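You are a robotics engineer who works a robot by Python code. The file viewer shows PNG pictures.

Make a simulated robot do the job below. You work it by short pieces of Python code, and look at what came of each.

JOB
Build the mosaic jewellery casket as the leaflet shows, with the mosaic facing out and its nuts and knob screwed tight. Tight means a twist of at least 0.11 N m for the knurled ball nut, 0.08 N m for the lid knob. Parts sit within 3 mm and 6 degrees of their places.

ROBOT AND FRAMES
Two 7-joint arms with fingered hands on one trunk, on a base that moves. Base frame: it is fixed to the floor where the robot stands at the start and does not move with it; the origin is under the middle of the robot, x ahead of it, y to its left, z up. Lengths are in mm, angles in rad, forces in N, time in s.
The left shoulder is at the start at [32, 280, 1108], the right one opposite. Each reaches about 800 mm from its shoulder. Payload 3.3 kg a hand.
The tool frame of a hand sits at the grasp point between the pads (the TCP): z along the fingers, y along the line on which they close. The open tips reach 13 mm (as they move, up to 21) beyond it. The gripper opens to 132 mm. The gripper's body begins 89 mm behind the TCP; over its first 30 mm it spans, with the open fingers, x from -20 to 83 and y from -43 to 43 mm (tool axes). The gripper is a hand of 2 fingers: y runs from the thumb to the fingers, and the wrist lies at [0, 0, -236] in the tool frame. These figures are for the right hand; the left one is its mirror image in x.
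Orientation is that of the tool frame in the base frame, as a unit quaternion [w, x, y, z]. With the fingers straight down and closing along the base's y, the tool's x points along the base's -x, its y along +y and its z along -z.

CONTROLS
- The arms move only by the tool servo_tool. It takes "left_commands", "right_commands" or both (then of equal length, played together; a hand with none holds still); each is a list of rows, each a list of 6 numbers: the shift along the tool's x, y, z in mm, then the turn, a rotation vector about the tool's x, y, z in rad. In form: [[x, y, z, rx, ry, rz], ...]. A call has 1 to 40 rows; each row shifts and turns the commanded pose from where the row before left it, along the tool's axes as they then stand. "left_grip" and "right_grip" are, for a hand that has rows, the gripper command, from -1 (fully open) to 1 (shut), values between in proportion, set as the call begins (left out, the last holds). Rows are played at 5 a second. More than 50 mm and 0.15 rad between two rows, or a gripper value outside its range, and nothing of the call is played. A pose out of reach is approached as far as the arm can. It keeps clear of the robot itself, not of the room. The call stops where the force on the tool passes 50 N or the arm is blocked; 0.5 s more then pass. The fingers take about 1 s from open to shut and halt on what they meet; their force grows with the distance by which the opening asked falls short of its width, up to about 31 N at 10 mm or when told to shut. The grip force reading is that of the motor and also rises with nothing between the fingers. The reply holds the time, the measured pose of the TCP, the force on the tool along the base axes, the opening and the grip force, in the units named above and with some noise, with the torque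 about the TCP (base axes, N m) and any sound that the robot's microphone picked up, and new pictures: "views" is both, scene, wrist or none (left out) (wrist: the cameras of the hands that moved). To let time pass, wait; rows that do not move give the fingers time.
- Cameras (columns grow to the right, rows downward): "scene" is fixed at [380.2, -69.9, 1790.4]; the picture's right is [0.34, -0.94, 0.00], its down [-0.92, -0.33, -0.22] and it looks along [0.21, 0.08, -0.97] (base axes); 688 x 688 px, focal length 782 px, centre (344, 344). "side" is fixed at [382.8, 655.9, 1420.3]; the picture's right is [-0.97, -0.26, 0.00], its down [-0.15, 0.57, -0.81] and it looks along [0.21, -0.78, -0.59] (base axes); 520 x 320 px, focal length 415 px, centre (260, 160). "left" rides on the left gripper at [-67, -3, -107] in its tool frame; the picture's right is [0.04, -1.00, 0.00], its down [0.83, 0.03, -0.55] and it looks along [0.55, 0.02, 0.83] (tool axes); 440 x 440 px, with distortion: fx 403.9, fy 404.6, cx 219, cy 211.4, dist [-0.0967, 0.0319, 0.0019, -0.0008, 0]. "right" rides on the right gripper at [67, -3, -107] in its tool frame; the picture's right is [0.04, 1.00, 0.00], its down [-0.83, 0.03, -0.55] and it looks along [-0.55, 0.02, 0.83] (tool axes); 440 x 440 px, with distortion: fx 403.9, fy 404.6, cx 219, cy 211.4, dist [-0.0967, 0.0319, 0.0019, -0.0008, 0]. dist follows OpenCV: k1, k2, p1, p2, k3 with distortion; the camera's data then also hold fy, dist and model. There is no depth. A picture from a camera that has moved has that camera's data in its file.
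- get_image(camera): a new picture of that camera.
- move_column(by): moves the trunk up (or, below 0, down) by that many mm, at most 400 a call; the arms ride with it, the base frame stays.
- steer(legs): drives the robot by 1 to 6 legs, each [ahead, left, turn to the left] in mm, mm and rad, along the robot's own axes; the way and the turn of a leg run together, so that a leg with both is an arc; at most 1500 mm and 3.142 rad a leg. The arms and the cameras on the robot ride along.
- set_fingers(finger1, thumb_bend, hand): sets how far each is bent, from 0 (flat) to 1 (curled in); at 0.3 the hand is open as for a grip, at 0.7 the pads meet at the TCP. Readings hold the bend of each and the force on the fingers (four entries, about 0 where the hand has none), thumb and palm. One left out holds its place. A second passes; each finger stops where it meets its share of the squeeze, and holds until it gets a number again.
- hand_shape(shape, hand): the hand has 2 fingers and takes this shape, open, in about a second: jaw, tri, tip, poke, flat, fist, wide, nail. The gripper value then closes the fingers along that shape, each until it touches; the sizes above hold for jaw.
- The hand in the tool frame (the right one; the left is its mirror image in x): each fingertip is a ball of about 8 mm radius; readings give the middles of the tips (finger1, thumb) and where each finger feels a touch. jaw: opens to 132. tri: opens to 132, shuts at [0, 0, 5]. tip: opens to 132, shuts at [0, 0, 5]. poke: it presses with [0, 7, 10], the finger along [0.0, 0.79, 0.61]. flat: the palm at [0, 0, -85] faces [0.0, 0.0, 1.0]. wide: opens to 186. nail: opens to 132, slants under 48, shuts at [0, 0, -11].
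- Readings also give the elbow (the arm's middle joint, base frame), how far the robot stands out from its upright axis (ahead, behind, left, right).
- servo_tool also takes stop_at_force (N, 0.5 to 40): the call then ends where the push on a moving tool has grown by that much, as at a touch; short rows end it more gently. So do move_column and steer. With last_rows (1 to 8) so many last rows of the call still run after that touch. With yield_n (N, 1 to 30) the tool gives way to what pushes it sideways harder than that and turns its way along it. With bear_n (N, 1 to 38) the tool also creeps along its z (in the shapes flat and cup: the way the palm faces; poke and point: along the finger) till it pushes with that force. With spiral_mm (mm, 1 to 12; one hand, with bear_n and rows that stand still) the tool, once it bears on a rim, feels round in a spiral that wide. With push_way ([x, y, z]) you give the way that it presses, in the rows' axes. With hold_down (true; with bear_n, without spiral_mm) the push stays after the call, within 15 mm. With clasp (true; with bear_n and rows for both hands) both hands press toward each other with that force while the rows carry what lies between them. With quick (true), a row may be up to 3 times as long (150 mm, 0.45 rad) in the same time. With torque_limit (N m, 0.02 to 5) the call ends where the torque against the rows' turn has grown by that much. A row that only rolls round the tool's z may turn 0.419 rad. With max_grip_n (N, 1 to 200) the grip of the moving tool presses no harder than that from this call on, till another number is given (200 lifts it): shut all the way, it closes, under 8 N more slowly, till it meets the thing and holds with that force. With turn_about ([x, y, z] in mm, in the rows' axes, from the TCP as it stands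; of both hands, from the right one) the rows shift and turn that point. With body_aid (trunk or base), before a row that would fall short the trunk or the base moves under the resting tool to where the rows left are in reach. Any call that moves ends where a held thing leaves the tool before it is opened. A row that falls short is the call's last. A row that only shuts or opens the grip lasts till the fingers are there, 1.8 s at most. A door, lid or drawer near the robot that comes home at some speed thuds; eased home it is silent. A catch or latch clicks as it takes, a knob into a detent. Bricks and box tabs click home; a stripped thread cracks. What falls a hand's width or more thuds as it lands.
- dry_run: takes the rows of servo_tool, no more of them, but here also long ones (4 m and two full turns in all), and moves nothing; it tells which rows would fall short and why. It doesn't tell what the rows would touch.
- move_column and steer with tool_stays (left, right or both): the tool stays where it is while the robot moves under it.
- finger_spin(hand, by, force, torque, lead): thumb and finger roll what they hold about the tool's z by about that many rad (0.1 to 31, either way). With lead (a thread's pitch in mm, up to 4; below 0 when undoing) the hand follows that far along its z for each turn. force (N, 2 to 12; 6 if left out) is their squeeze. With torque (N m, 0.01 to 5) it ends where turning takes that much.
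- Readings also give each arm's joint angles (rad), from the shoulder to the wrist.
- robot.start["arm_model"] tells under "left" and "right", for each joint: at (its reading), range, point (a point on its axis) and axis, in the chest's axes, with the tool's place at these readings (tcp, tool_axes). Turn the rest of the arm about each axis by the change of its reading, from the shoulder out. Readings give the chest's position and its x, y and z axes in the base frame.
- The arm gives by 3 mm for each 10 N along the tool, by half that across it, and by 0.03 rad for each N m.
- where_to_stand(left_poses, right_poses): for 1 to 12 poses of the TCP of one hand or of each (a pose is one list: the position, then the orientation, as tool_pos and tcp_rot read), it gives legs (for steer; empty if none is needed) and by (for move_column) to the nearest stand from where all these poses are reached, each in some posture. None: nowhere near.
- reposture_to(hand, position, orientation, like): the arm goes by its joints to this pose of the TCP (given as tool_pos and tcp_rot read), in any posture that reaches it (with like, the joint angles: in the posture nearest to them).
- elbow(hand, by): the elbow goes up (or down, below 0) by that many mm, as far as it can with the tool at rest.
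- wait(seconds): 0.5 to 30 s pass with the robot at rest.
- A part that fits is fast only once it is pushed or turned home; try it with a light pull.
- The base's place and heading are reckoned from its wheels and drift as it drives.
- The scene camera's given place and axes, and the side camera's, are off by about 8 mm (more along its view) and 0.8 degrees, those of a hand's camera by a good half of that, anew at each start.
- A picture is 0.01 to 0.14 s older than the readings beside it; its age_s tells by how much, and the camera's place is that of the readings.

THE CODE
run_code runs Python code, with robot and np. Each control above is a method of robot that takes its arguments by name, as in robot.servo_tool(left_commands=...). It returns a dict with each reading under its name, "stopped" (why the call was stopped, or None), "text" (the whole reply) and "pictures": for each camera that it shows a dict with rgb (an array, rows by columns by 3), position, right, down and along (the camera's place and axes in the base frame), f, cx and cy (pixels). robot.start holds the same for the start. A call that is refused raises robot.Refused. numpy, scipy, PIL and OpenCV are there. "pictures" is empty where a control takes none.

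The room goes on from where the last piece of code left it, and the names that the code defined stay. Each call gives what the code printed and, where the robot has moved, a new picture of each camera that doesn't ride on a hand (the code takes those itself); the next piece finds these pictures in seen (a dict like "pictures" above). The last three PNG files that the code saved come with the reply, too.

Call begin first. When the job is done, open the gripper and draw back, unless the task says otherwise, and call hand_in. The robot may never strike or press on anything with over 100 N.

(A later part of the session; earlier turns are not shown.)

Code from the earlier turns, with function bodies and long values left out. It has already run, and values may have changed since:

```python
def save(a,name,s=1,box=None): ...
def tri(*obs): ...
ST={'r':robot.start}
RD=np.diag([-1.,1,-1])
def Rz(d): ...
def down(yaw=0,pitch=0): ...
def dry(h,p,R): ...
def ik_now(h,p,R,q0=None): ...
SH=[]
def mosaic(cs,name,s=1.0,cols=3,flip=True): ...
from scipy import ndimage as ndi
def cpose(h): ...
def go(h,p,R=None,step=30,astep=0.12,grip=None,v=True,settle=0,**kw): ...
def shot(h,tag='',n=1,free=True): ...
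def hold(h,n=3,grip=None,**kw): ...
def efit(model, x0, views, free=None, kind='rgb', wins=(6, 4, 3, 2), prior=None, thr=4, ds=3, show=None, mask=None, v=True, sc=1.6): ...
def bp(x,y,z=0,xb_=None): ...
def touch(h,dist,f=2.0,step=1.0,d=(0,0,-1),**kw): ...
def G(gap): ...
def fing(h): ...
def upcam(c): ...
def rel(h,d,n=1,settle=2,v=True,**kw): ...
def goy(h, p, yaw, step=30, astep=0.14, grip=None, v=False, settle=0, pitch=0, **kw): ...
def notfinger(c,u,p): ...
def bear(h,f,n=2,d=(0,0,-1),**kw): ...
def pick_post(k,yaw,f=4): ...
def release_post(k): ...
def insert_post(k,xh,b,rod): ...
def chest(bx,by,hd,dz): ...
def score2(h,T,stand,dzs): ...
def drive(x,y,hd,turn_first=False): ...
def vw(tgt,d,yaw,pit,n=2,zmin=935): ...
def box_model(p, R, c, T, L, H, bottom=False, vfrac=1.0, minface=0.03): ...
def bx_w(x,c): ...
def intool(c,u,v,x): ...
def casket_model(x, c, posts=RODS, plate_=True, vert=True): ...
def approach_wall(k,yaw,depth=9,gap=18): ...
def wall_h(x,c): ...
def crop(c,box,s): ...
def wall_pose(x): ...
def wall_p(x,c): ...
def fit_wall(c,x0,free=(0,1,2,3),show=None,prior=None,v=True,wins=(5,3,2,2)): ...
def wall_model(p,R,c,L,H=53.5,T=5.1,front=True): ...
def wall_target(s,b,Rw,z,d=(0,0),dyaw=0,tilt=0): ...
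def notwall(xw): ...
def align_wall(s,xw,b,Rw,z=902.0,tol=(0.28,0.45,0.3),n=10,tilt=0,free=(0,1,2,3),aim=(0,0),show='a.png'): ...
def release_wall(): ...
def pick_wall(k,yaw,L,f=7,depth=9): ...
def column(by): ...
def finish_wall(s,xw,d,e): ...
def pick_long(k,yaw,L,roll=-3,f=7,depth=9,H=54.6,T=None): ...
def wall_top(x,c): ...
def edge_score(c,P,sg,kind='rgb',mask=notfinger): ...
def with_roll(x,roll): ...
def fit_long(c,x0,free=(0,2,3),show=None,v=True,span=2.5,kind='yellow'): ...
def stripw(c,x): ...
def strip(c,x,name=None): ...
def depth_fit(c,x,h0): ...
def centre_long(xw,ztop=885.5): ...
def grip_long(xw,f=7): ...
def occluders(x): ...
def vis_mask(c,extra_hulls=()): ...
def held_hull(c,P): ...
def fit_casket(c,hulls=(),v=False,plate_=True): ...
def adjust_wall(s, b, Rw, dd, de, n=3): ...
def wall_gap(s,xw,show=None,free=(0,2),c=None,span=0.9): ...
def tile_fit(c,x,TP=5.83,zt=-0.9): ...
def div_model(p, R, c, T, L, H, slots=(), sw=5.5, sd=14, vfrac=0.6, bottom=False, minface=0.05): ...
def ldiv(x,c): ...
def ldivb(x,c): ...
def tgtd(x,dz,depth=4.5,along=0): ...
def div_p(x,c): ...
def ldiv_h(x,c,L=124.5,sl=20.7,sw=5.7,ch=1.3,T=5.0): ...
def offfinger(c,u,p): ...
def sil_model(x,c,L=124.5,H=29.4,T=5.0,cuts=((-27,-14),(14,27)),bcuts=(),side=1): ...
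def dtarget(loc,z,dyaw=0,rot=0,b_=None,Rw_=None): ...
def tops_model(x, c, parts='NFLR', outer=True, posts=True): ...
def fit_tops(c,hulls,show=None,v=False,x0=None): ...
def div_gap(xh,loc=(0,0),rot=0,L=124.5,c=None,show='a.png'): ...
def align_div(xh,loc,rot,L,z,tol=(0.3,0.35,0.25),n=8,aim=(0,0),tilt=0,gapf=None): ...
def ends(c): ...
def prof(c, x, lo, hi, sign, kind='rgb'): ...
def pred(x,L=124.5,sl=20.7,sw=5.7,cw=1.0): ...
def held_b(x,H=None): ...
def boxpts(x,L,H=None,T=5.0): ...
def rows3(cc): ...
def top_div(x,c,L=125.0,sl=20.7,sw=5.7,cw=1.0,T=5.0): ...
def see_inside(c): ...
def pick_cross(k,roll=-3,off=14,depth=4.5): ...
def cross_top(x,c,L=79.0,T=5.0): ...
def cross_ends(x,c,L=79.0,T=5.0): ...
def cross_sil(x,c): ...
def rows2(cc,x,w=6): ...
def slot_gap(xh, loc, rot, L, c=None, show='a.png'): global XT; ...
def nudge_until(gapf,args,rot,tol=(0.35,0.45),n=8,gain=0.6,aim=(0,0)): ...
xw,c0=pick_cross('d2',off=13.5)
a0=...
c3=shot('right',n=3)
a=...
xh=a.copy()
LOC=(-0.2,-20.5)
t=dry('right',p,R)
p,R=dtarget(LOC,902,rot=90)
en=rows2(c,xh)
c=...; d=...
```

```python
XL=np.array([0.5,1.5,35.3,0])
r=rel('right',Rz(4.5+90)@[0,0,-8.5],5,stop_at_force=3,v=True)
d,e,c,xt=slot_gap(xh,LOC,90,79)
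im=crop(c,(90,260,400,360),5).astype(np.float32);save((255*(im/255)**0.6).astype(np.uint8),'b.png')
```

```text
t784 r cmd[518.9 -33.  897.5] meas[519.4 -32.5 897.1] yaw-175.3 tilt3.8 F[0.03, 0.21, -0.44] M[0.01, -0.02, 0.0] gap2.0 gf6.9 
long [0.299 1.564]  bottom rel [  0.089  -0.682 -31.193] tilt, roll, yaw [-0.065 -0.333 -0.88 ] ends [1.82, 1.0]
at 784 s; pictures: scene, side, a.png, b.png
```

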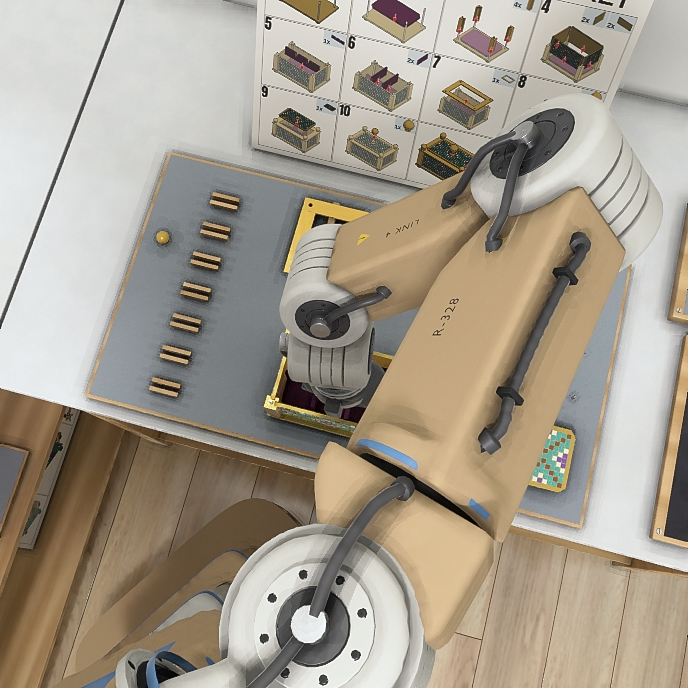

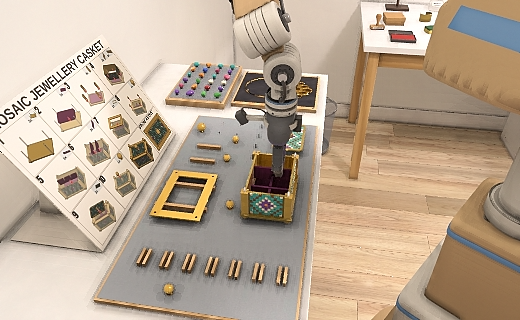

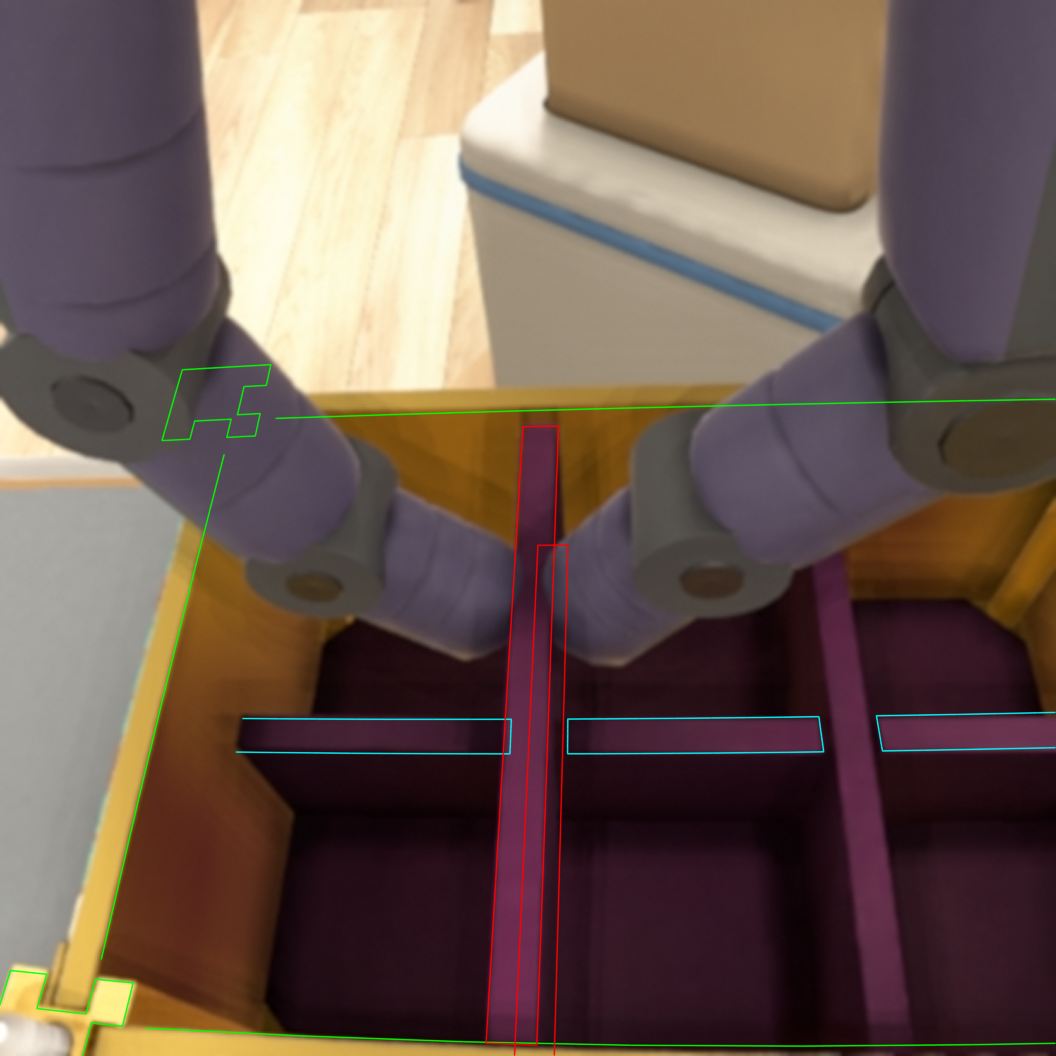

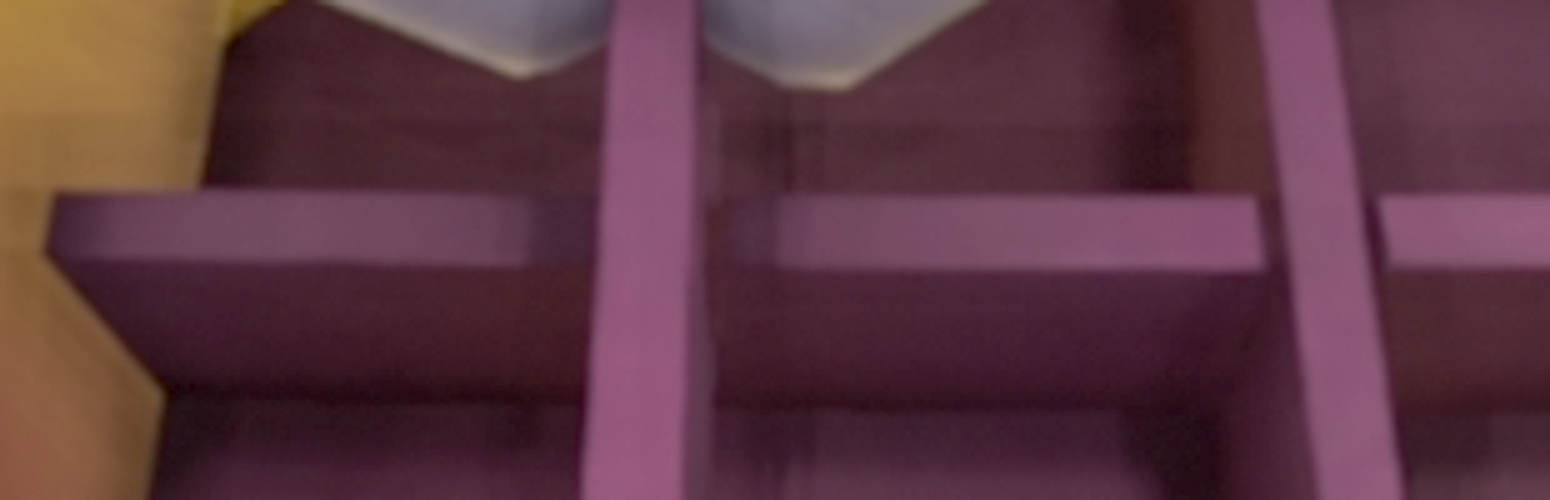

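```python
for i in range(3):
    r=bear('right',2.0,12);r=hold('right',3)
    if r['right_mean force'][2]>1.2:break
fing('right')
d,e,c,xt=slot_gap(xh,LOC,90,79)
```

```text
t787 r cmd[520.3 -33.8 890.2] meas[520.3 -33.8 890.2] yaw-175.3 tilt3.8 F[-0.14, 0.24, -0.06] M[0.01, 0.0, -0.02] gap2.0 gf6.9 
t787 r cmd[520.3 -33.8 890.2] meas[520.3 -33.8 890.2] yaw-175.3 tilt3.8 F[0.12, -0.24, -0.13] M[0.0, 0.01, 0.02] gap2.0 gf6.8 
t790 r cmd[519.8 -32.8 883.6] meas[519.8 -32.8 883.6] yaw-175.3 tilt3.8 F[-0.07, 0.0, 0.02] M[-0.06, -0.03, 0.01] gap2.0 gf7.1 
t791 r cmd[519.8 -32.8 883.6] meas[519.8 -32.8 883.6] yaw-175.3 tilt3.8 F[-0.44, -0.38, 0.28] M[0.0, 0.02, 0.0] gap2.0 gf7.0 
t793 r cmd[520.  -32.4 878.7] meas[520.  -32.4 878.7] yaw-175.3 tilt3.8 F[0.02, 0.0, -0.15] M[-0.03, 0.0, -0.01] gap2.5 gf6.9 
t794 r cmd[520.  -32.4 878.7] meas[520.  -32.4 878.7] yaw-175.3 tilt3.8 F[-0.12, -0.06, 0.81] M[0.01, -0.04, 0.01] gap2.5 gf7.0 
   tips [[-0.8, 9.2, 5.3], [0.1, -8.4, 3.5]] touch [[0.1, 3.4, 4.7], [0.5, -1.7, 4.8]] ff [7.2, 0.0, 0.0, 0.1, 7.2, 0.0]
long [0.434 1.349]  bottom rel [  0.008  -0.39  -49.851] tilt, roll, yaw [-0.107 -0.301 -0.188] ends [-0.43, 0.75]
at 794 s; pictures: scene, side, a.png
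```

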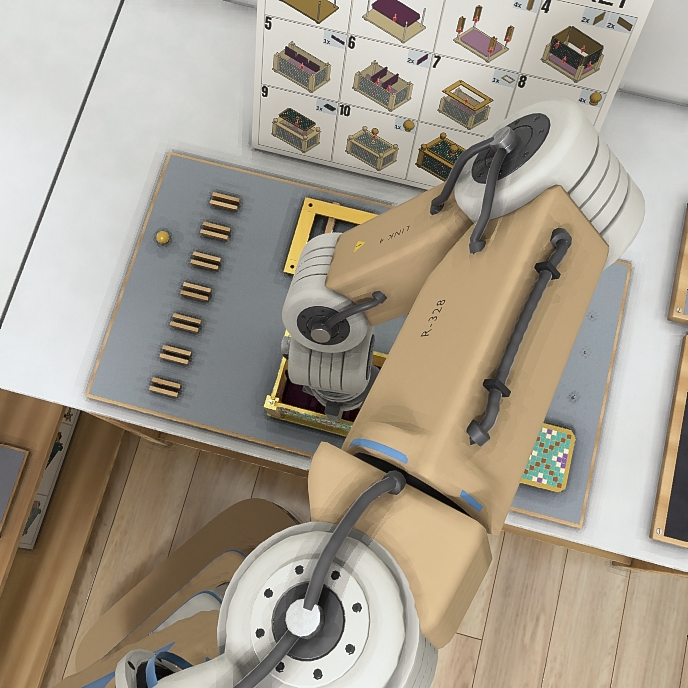

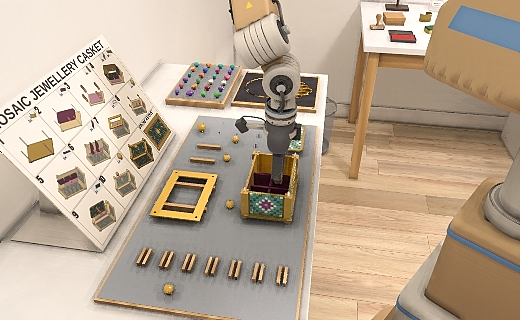

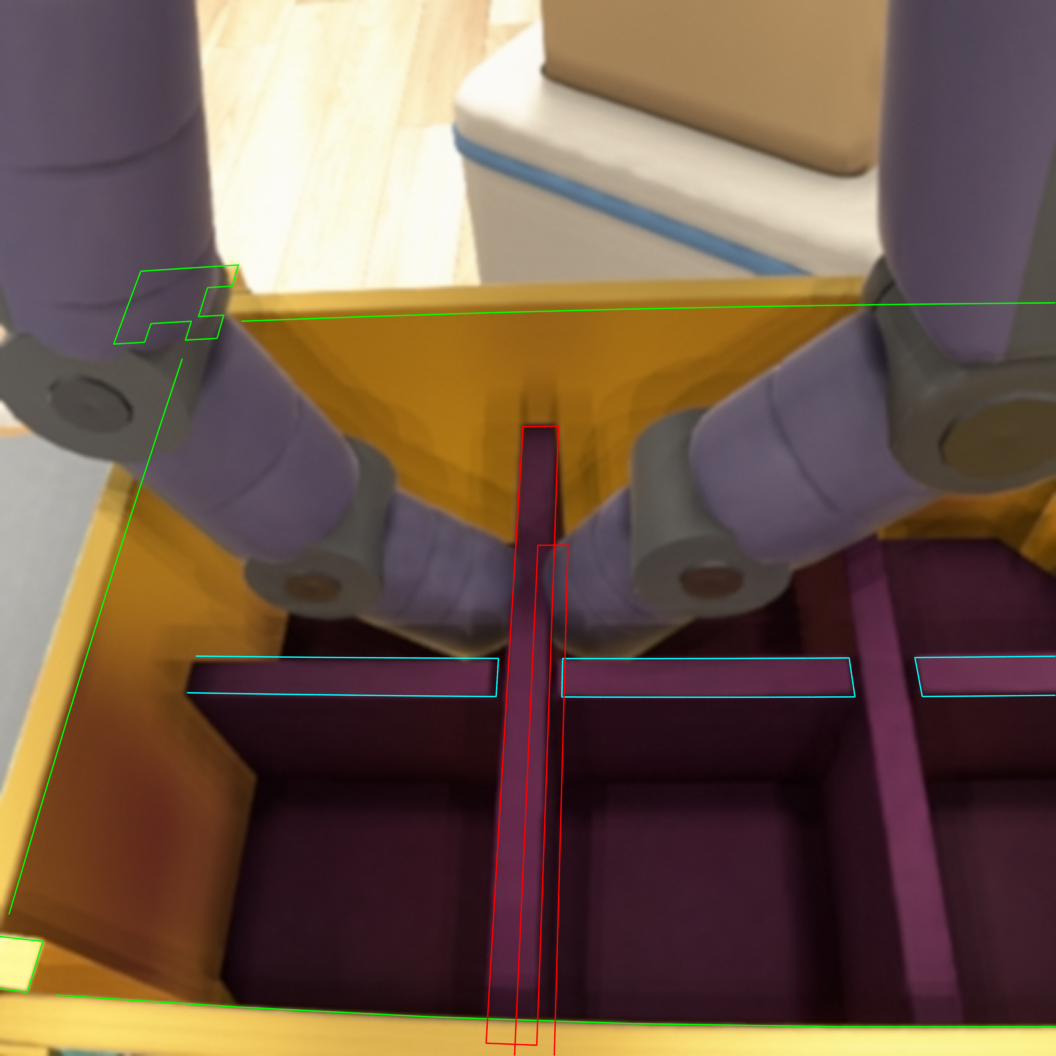

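```python
r=bear('right',2.0,7);r=hold('right',3);fing('right')
r=hold('right',5,grip=G(9));fing('right')
r=rel('right',[0,0,16],5,stop_at_force=3)
r=rel('right',[0,0,60],4)
hold('right',4,grip=-1)
Cv=[shot('right',n=3)]
for yaw,pit,d_ in((185,-20,95),(95,-20,95),(5,-15,90)):
    cc=vw(bp(0,0,40),d_,yaw,pit,n=3)
    if cc is not None:Cv.append(cc)
mosaic(Cv,'a.png',2,2)
```

```text
t796 r cmd[519.6 -32.6 878.5] meas[519.6 -32.6 878.5] yaw-175.3 tilt3.8 F[0.81, 0.31, 1.54] M[0.02, 0.02, 0.0] gap2.5 gf7.3 
t796 r cmd[519.6 -32.6 878.5] meas[519.6 -32.6 878.5] yaw-175.3 tilt3.8 F[0.61, 0.08, 1.3] M[-0.01, 0.01, 0.0] gap2.5 gf7.0 
   tips [[-0.8, 9.2, 5.3], [0.1, -8.4, 3.5]] touch [[0.0, 2.7, 3.7], [-0.2, -2.5, 4.7]] ff [7.1, 0.2, 0.0, 0.1, 7.3, 0.0]
t798 r cmd[519.6 -32.6 878.5] meas[519.6 -32.6 878.5] yaw-175.3 tilt3.8 F[0.17, 0.28, 0.54] M[0.01, -0.01, 0.01] gap8.9 gf0.0 
   tips [[0.4, 11.8, 4.5], [-0.4, -13.7, 5.1]] touch None ff [0.1, 0.1, 0.1, 0.0, 0.0, 0.1]
t800 r cmd[519.9 -32.2 893.5] meas[520.1 -31.9 892.7] yaw-175.3 tilt3.8 F[0.1, 0.05, 0.03] M[-0.03, -0.04, 0.01] gap9.0 gf0.1 
t801 r cmd[520.1 -32.6 954.1] meas[520.5 -33.3 955. ] yaw-175.3 tilt3.8 F[-0.05, -0.09, -0.14] M[-0.02, -0.01, 0.02] gap9.0 gf0.1 
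t803 r cmd[520.1 -32.6 954.1] meas[520.5 -33.3 955. ] yaw-175.3 tilt3.8 F[-0.13, 0.06, -0.13] M[-0.02, 0.01, 0.01] gap131.2 gf0.0 
no ik [561.815 -10.    995.354] 6.747054953226956
at 809 s; pictures: scene, side, a.png
```

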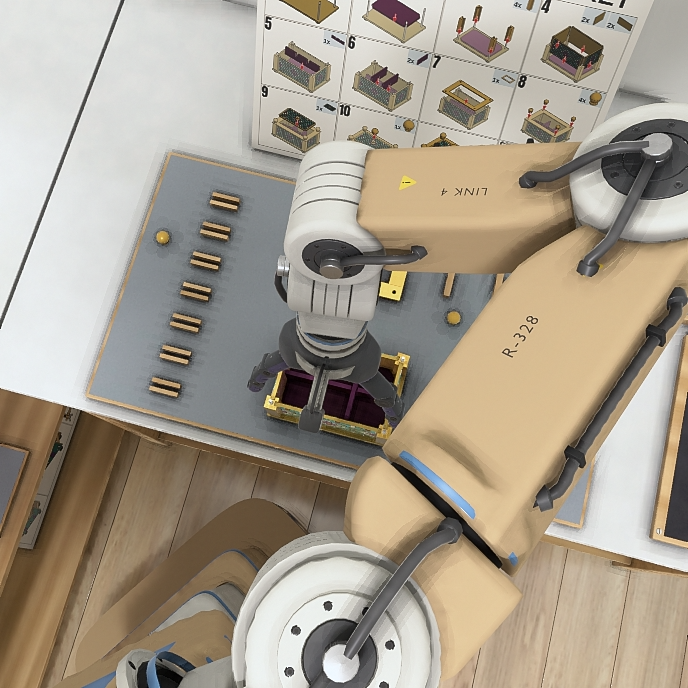

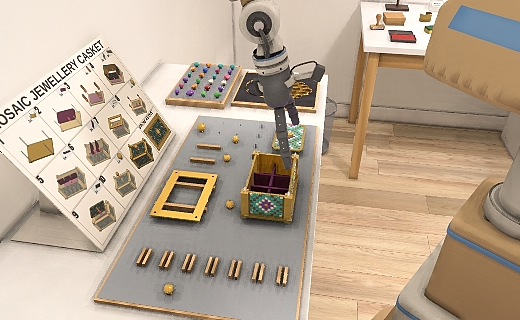

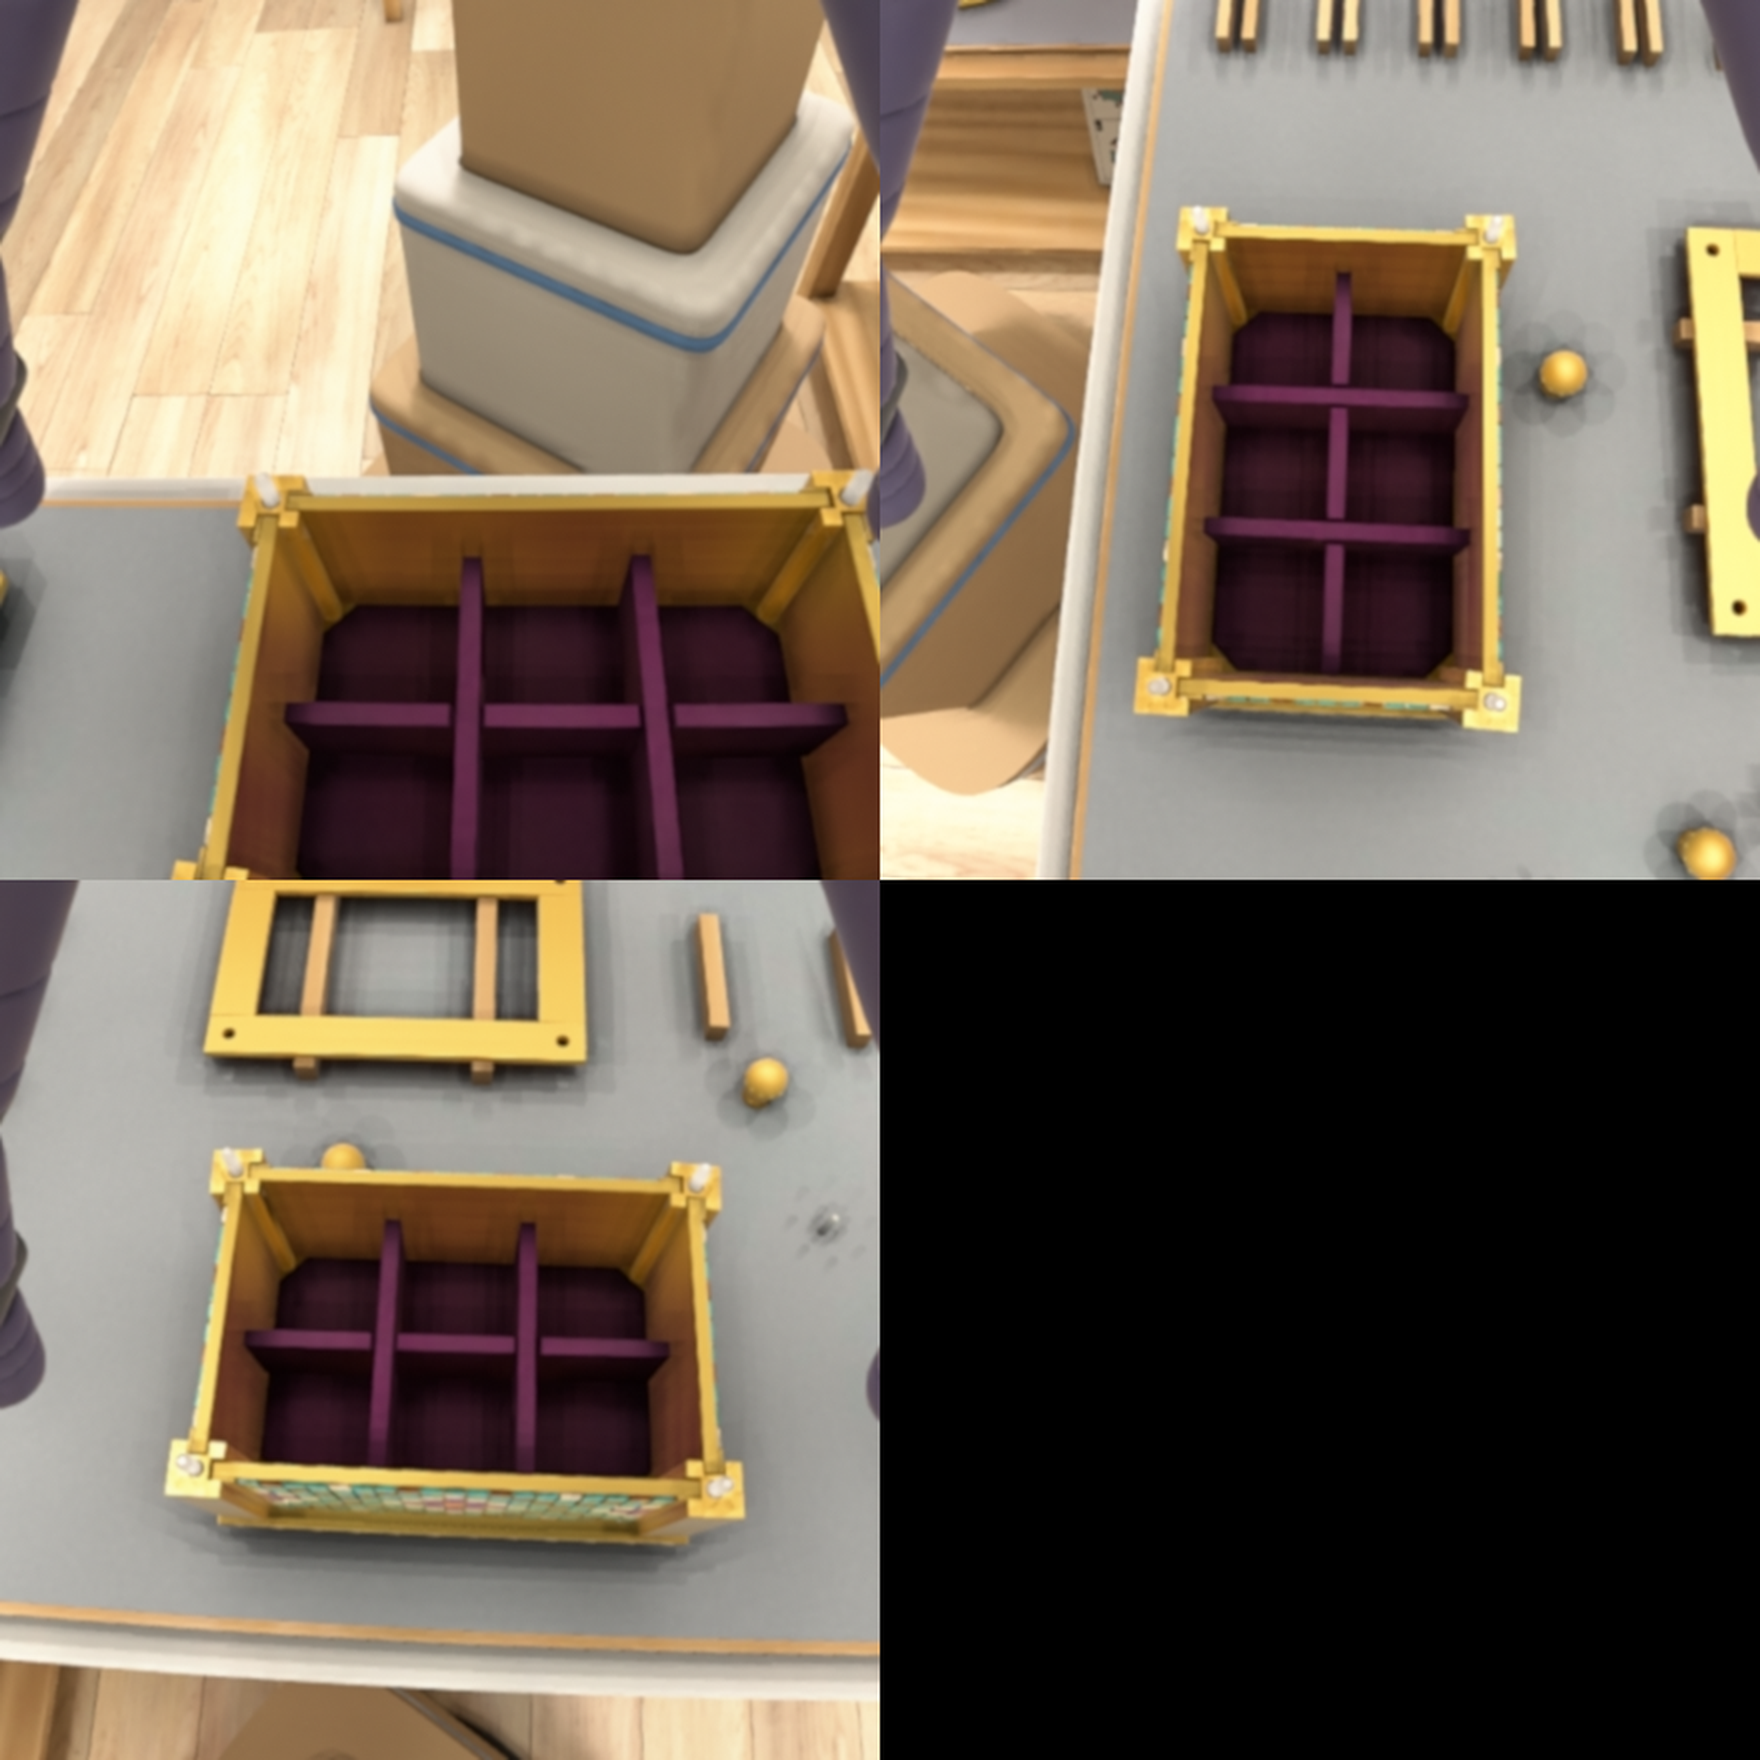

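```python
q0=ST['r']['right_joint angles']
print(ST['r']['chest position'])
for p_ in([708,35,851],[708,35,930],[532,-12,905],[532,-12,950],[668,-201,850],[665,-117,850],[642,272,850],[607,40,850],[775,-227,850],[537,-240,850]):
    q,e,mg,el=ik_now('right',np.array(p_,float),down(95),q0);print(p_,np.round(q,2),round(e,1),round(mg,2))
Fv=[]
for tgt,d_,yaw,pit in(([708,35,846],100,5,0),([708,35,846],95,95,0),([708,35,846],110,50,10)):
    cc=vw(tgt,d_,yaw,pit,n=3)
    if cc is not None:Fv.append(cc)
mosaic(Fv,'a.png',2,2)
```

```text
[76.2, 27.8, 1369.8]
[708, 35, 851] [ 0.96  1.06 -1.59  1.06 -0.95  0.   -0.59] 0.0 0.52
[708, 35, 930] [ 1.21  1.22 -1.66  1.34 -1.13 -0.02 -0.48] 0.0 0.34
[532, -12, 905] [ 0.86  1.36 -1.57  2.12 -1.01 -0.47  0.02] 0.0 0.39
[532, -12, 950] [ 1.05  1.43 -1.61  2.26 -1.17 -0.4   0.15] 0.0 0.25
[668, -201, 850] [ 0.35  1.56 -1.6   1.45 -0.33  0.1  -0.63] 0.0 0.97
[665, -117, 850] [ 0.57  1.47 -1.54  1.51 -0.6  -0.04 -0.58] 0.0 0.87
[642, 272, 850] [ 1.17  0.17 -2.57  0.23 -0.39  0.89  0.39] 70.3 0.0
[607, 40, 850] [ 0.87  1.15 -1.56  1.58 -0.93 -0.28 -0.25] 0.0 0.54
[775, -227, 850] [ 0.51  1.26 -1.65  0.58 -0.53  0.62 -0.9 ] 0.0 0.54
[537, -240, 850] [-0.01  1.61 -1.67  1.86  0.12 -0.25 -0.63] 0.0 0.65
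at 816 s; pictures: scene, side, a.png
```

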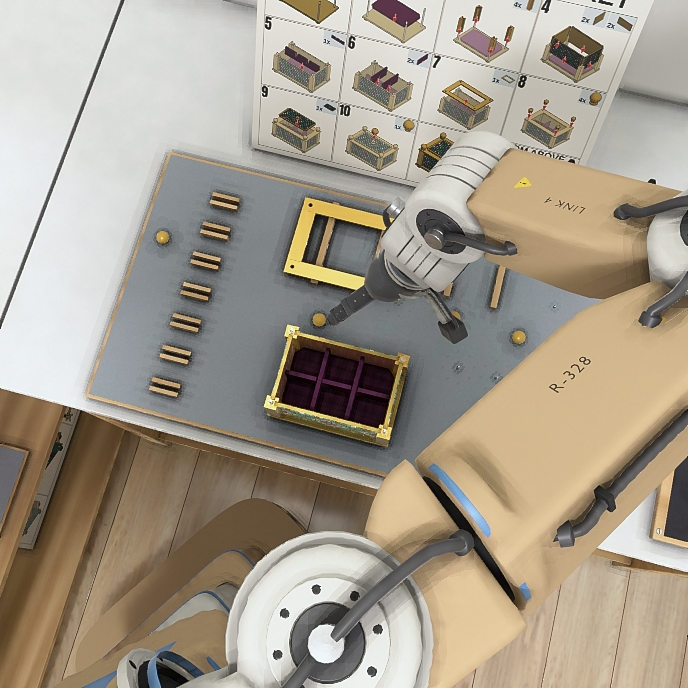

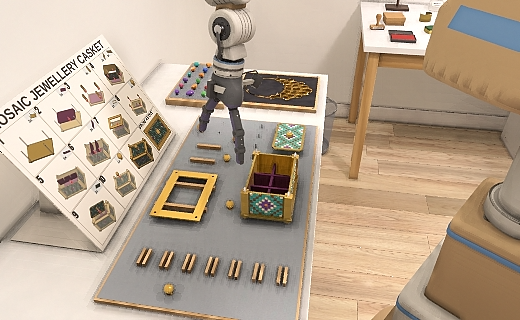

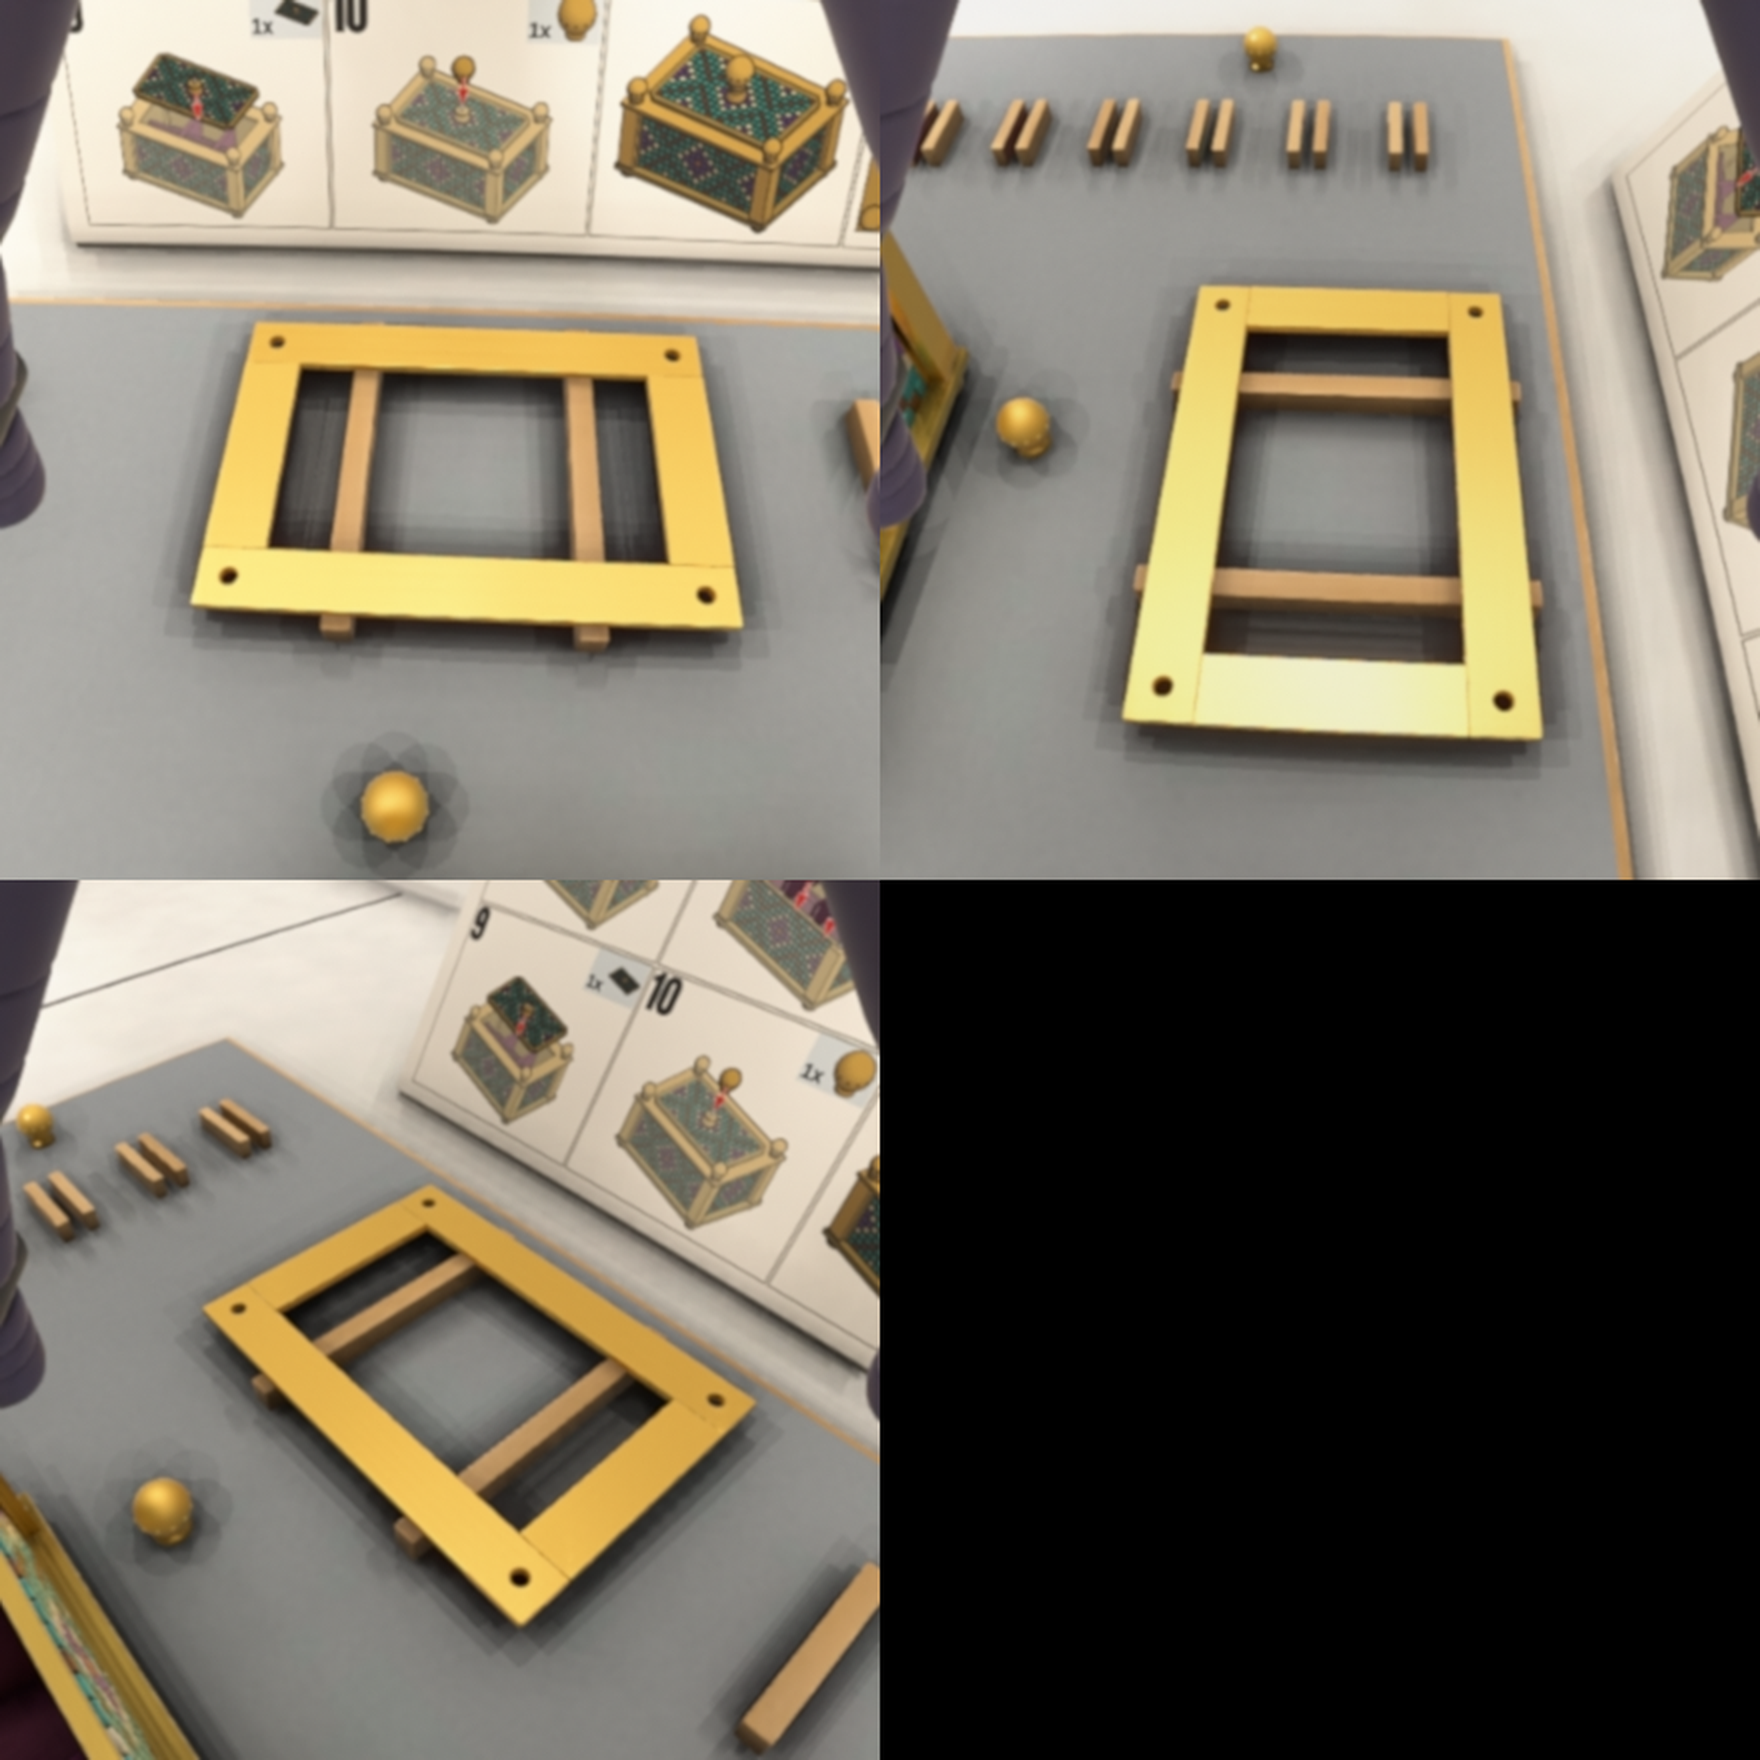

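```python
def frame_model(p,R,c,LX,LY,TH,IX,IY,hr=2.5,hx=43,hy=66,holes=True,sides=True):
    vl=R.T@(c['position']-p);P=[];sg=[]
    def add(a_,b_):
        P.append(a_);P.append(b_);sg.append((len(P)-2,len(P)-1))
    o=np.array([(1,1),(-1,1),(-1,-1),(1,-1)],float);N=np.array([(0,1),(-1,0),(0,-1),(1,0)],float)
    for (w,inner) in(([LX/2,LY/2],False),([IX/2,IY/2],True)):
        q=o*w
        for i in range(4):
            j=(i+1)%4;face=np.dot(N[i],vl[:2]-q[i])*(-1 if inner else 1)>0
            z=-TH if face else 0   # silhouette edge
            add((*q[i],z),(*q[j],z))
    if holes:
        th=np.linspace(0,2*np.pi,9)
    return np.array(P,float)@R.T+p,sg
def frame_w(x,c): return frame_model(x[:3],Rz(x[3]),c,*x[4:9])
def hole_uv(c,uv0,rad=9):
    g=c['rgb'].astype(np.float32)[...,:2].mean(2);u,v=int(round(uv0[0])),int(round(uv0[1]))
    for it in range(3):
        w=g[v-rad:v+rad+1,u-rad:u+rad+1];bg=np.percentile(w,75);m=np.clip((bg-w)/(bg-w.min())-0.15,0,0.35)
        lab,n=ndi.label(m>0);k=lab[np.unravel_index(np.argmin(ndi.gaussian_filter(w,1.5)+0.5*np.hypot(*np.mgrid[-rad:rad+1,-rad:rad+1])**2),w.shape)];m=m*(lab==k)
        cy,cx=ndi.center_of_mass(m);uu,vv=u-rad+cx,v-rad+cy;u,v=int(round(uu)),int(round(vv))
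    return np.array([uu,vv]),np.sqrt(m.sum()/0.35/np.pi)
HP=[[(277,342),(672,355),(228,576),(706,595)],[(1475-880,311),(1503-880,701),(1222-880,304),(1162-880,686)],[(428,1203-880),(716,1400-880),(238,1308-880),(520,1577-880)]]
HW=[]
for k in range(4):
    obs=[]
    for c,hp in zip(Fv,HP):
        uv,rr=hole_uv(c,(439.5-hp[k][0]/2,439.5-hp[k][1]/2),7);obs.append((c,*uv))
    o=tri(*obs);print(k,o,rr);HW.append(o[0] if isinstance(o,tuple) else o)
HW=np.array(HW);ctr=HW.mean(0);print(ctr,[np.linalg.norm(HW[i]-HW[j]) for i,j in((0,1),(2,3),(0,2),(1,3))])
yw=np.degrees(np.arctan2(*(HW[0]+HW[1]-HW[2]-HW[3])[1::-1]));print(yw)
xf=efit(frame_w,[*ctr,yw,104,150,3,66,112],Fv,kind='yellow',free=[0,1,3,4,5,6,7,8],wins=(7,4,3,2),ds=2,thr=8,mask=notfinger,show='a.png',sc=2)
xf2=efit(frame_w,xf,Fv,kind='yellow',wins=(3,2),ds=2,thr=8,mask=notfinger)
```

```text
0 (array([746.224, 100.75 , 844.365]), [0.4, 0.5, 0.7]) 2.8308868
1 (array([756.304, -30.296, 844.765]), [0.6, 0.5, 0.9]) 3.8806834
2 (array([660.924,  94.097, 844.277]), [0.4, 0.5, 0.7]) 3.368776
3 (array([671.127, -36.969, 844.613]), [0.5, 0.6, 0.9]) 4.999584
[708.645  31.895 844.505] [np.float64(131.4337463878588), np.float64(131.46272006512146), np.float64(85.55887300381241), np.float64(85.43839711785084)]
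4.469740276772133
fit [708.821  31.607 844.505   4.465 103.626 149.962   1.574  67.271 112.672] n [664, 646, 522] med res 0.50
fit [708.826  31.62  844.402   4.463 103.687 150.036   1.436  67.238 112.623] n [662, 646, 522] med res 0.52
at 816 s; pictures: a.png
```

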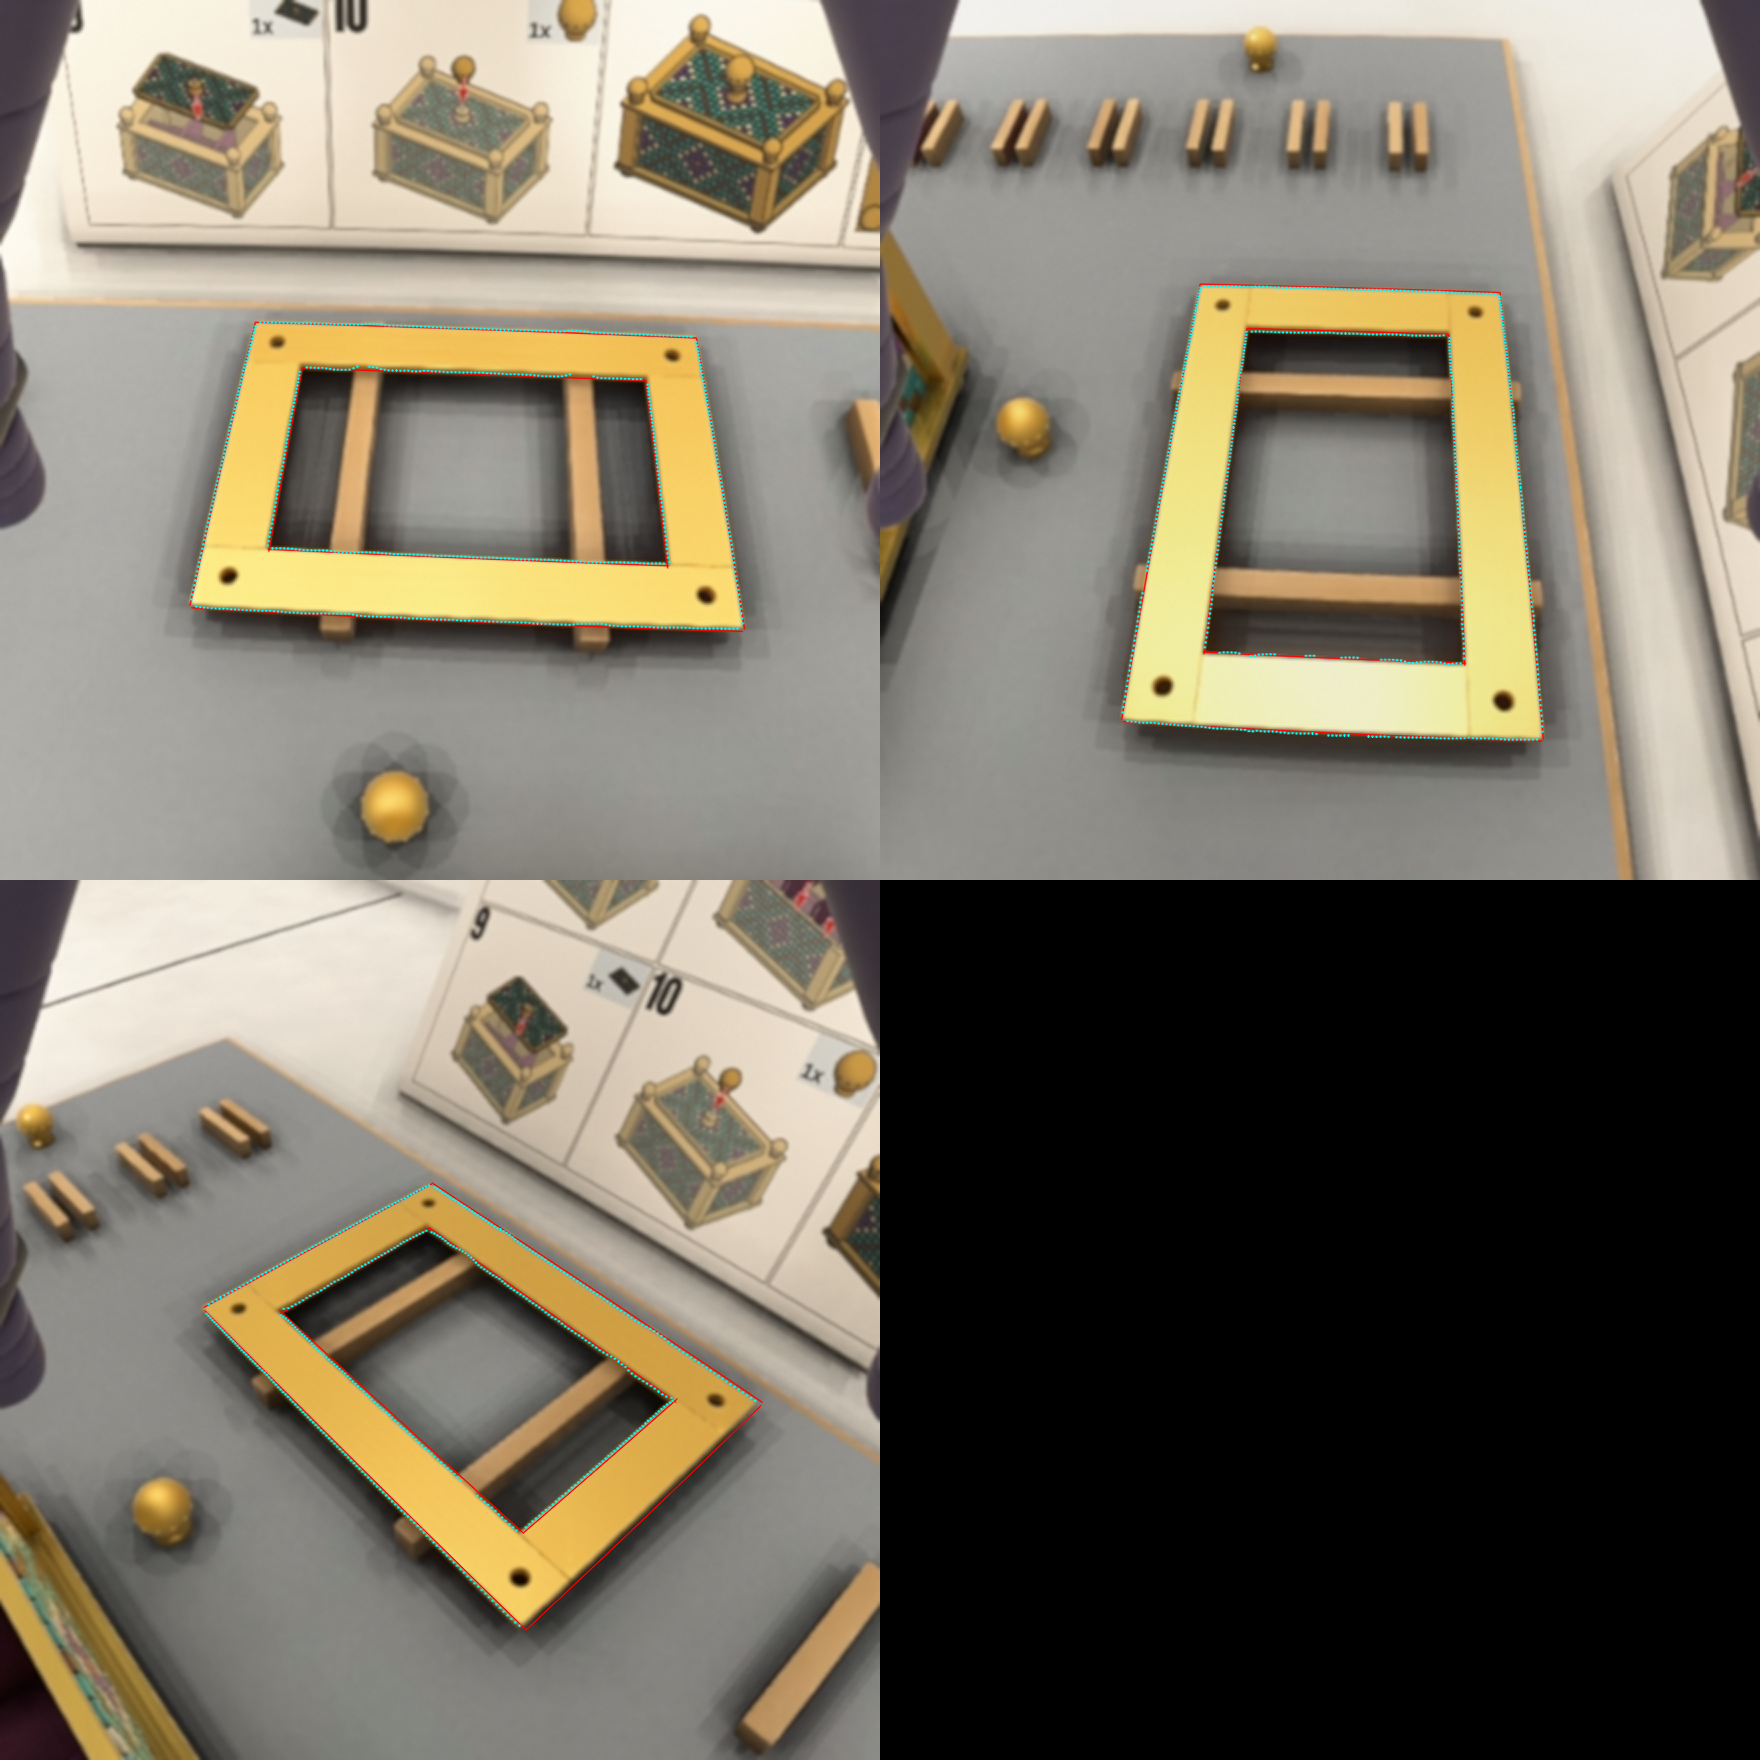

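```python
p0,_=cpose('right')
goy('right',[xf[0],xf[1],915],94.47,grip=G(70),settle=2,v=True);fing('right')
c=shot('right',n=2);y=efit(frame_w,xf,[c],kind='yellow',free=[0,1,3],wins=(5,3,2),ds=2,thr=8,mask=notfinger)
go('right',[xf[0],xf[1],866],step=12,settle=2);fing('right')
c=shot('right',n=2);y=efit(frame_w,xf,[c],kind='yellow',free=[0,1,3],wins=(5,3,2),ds=2,thr=8,mask=notfinger)
r=touch('right',14,1.5,0.7);r=hold('right',4);fing('right')
c=shot('right',n=2);y=efit(frame_w,xf,[c],kind='yellow',free=[0,1,2,3],wins=(5,3,2),ds=2,thr=8,mask=notfinger,show='a.png',sc=2)
print(c['tcp'])
```

```text
t818 r cmd[708.8  31.5 914.9] meas[708.8  31.1 914.1] yaw94.6 tilt0.3 F[0.29, -0.08, 0.17] M[0.01, -0.03, -0.01] gap69.9 gf0.1 
   tips [[-0.2, 43.4, 4.6], [-0.8, -42.9, 4.9]] touch None ff [0.1, 0.1, 0.0, 0.0, 0.0, 0.0]
fit [707.986  30.239 844.505   4.475 103.626 149.962   1.574  67.271 112.672] n [646] med res 0.37
t819 r cmd[708.7  31.8 865.8] meas[707.6  32.9 864.6] yaw94.6 tilt0.3 F[0.19, 0.25, -0.03] M[-0.01, -0.02, 0.01] gap70.0 gf0.0 
   tips [[-0.2, 43.4, 4.6], [-0.8, -42.9, 4.9]] touch None ff [0.1, 0.0, 0.0, 0.0, 0.0, 0.0]
fit [708.471  31.238 844.505   4.502 103.626 149.962   1.574  67.271 112.672] n [763] med res 0.41
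t822 r cmd[708.6  31.8 857.1] meas[708.2  31.9 857.1] yaw94.5 tilt0.3 F[0.4, 0.1, -0.3] M[-0.02, 0.01, 0.0] gap70.2 gf0.0 stopped in row 13 (right hand): the force on the tool changed by as much as was asked; the commanded pose now 
t823 r cmd[708.6  31.8 857.1] meas[708.2  31.9 857.1] yaw94.5 tilt0.3 F[0.32, 0.11, 0.22] M[-0.03, -0.01, -0.02] gap70.3 gf0.1 
   tips [[-0.2, 43.4, 4.6], [-0.8, -42.9, 4.9]] touch None ff [0.0, 0.0, 0.1, 0.1, 0.0, 0.0]
fit [708.934  30.958 843.62    4.565 103.626 149.962   1.574  67.271 112.672] n [782] med res 0.45
[708.299  31.821 857.076]
at 823 s; pictures: scene, side, a.png
```

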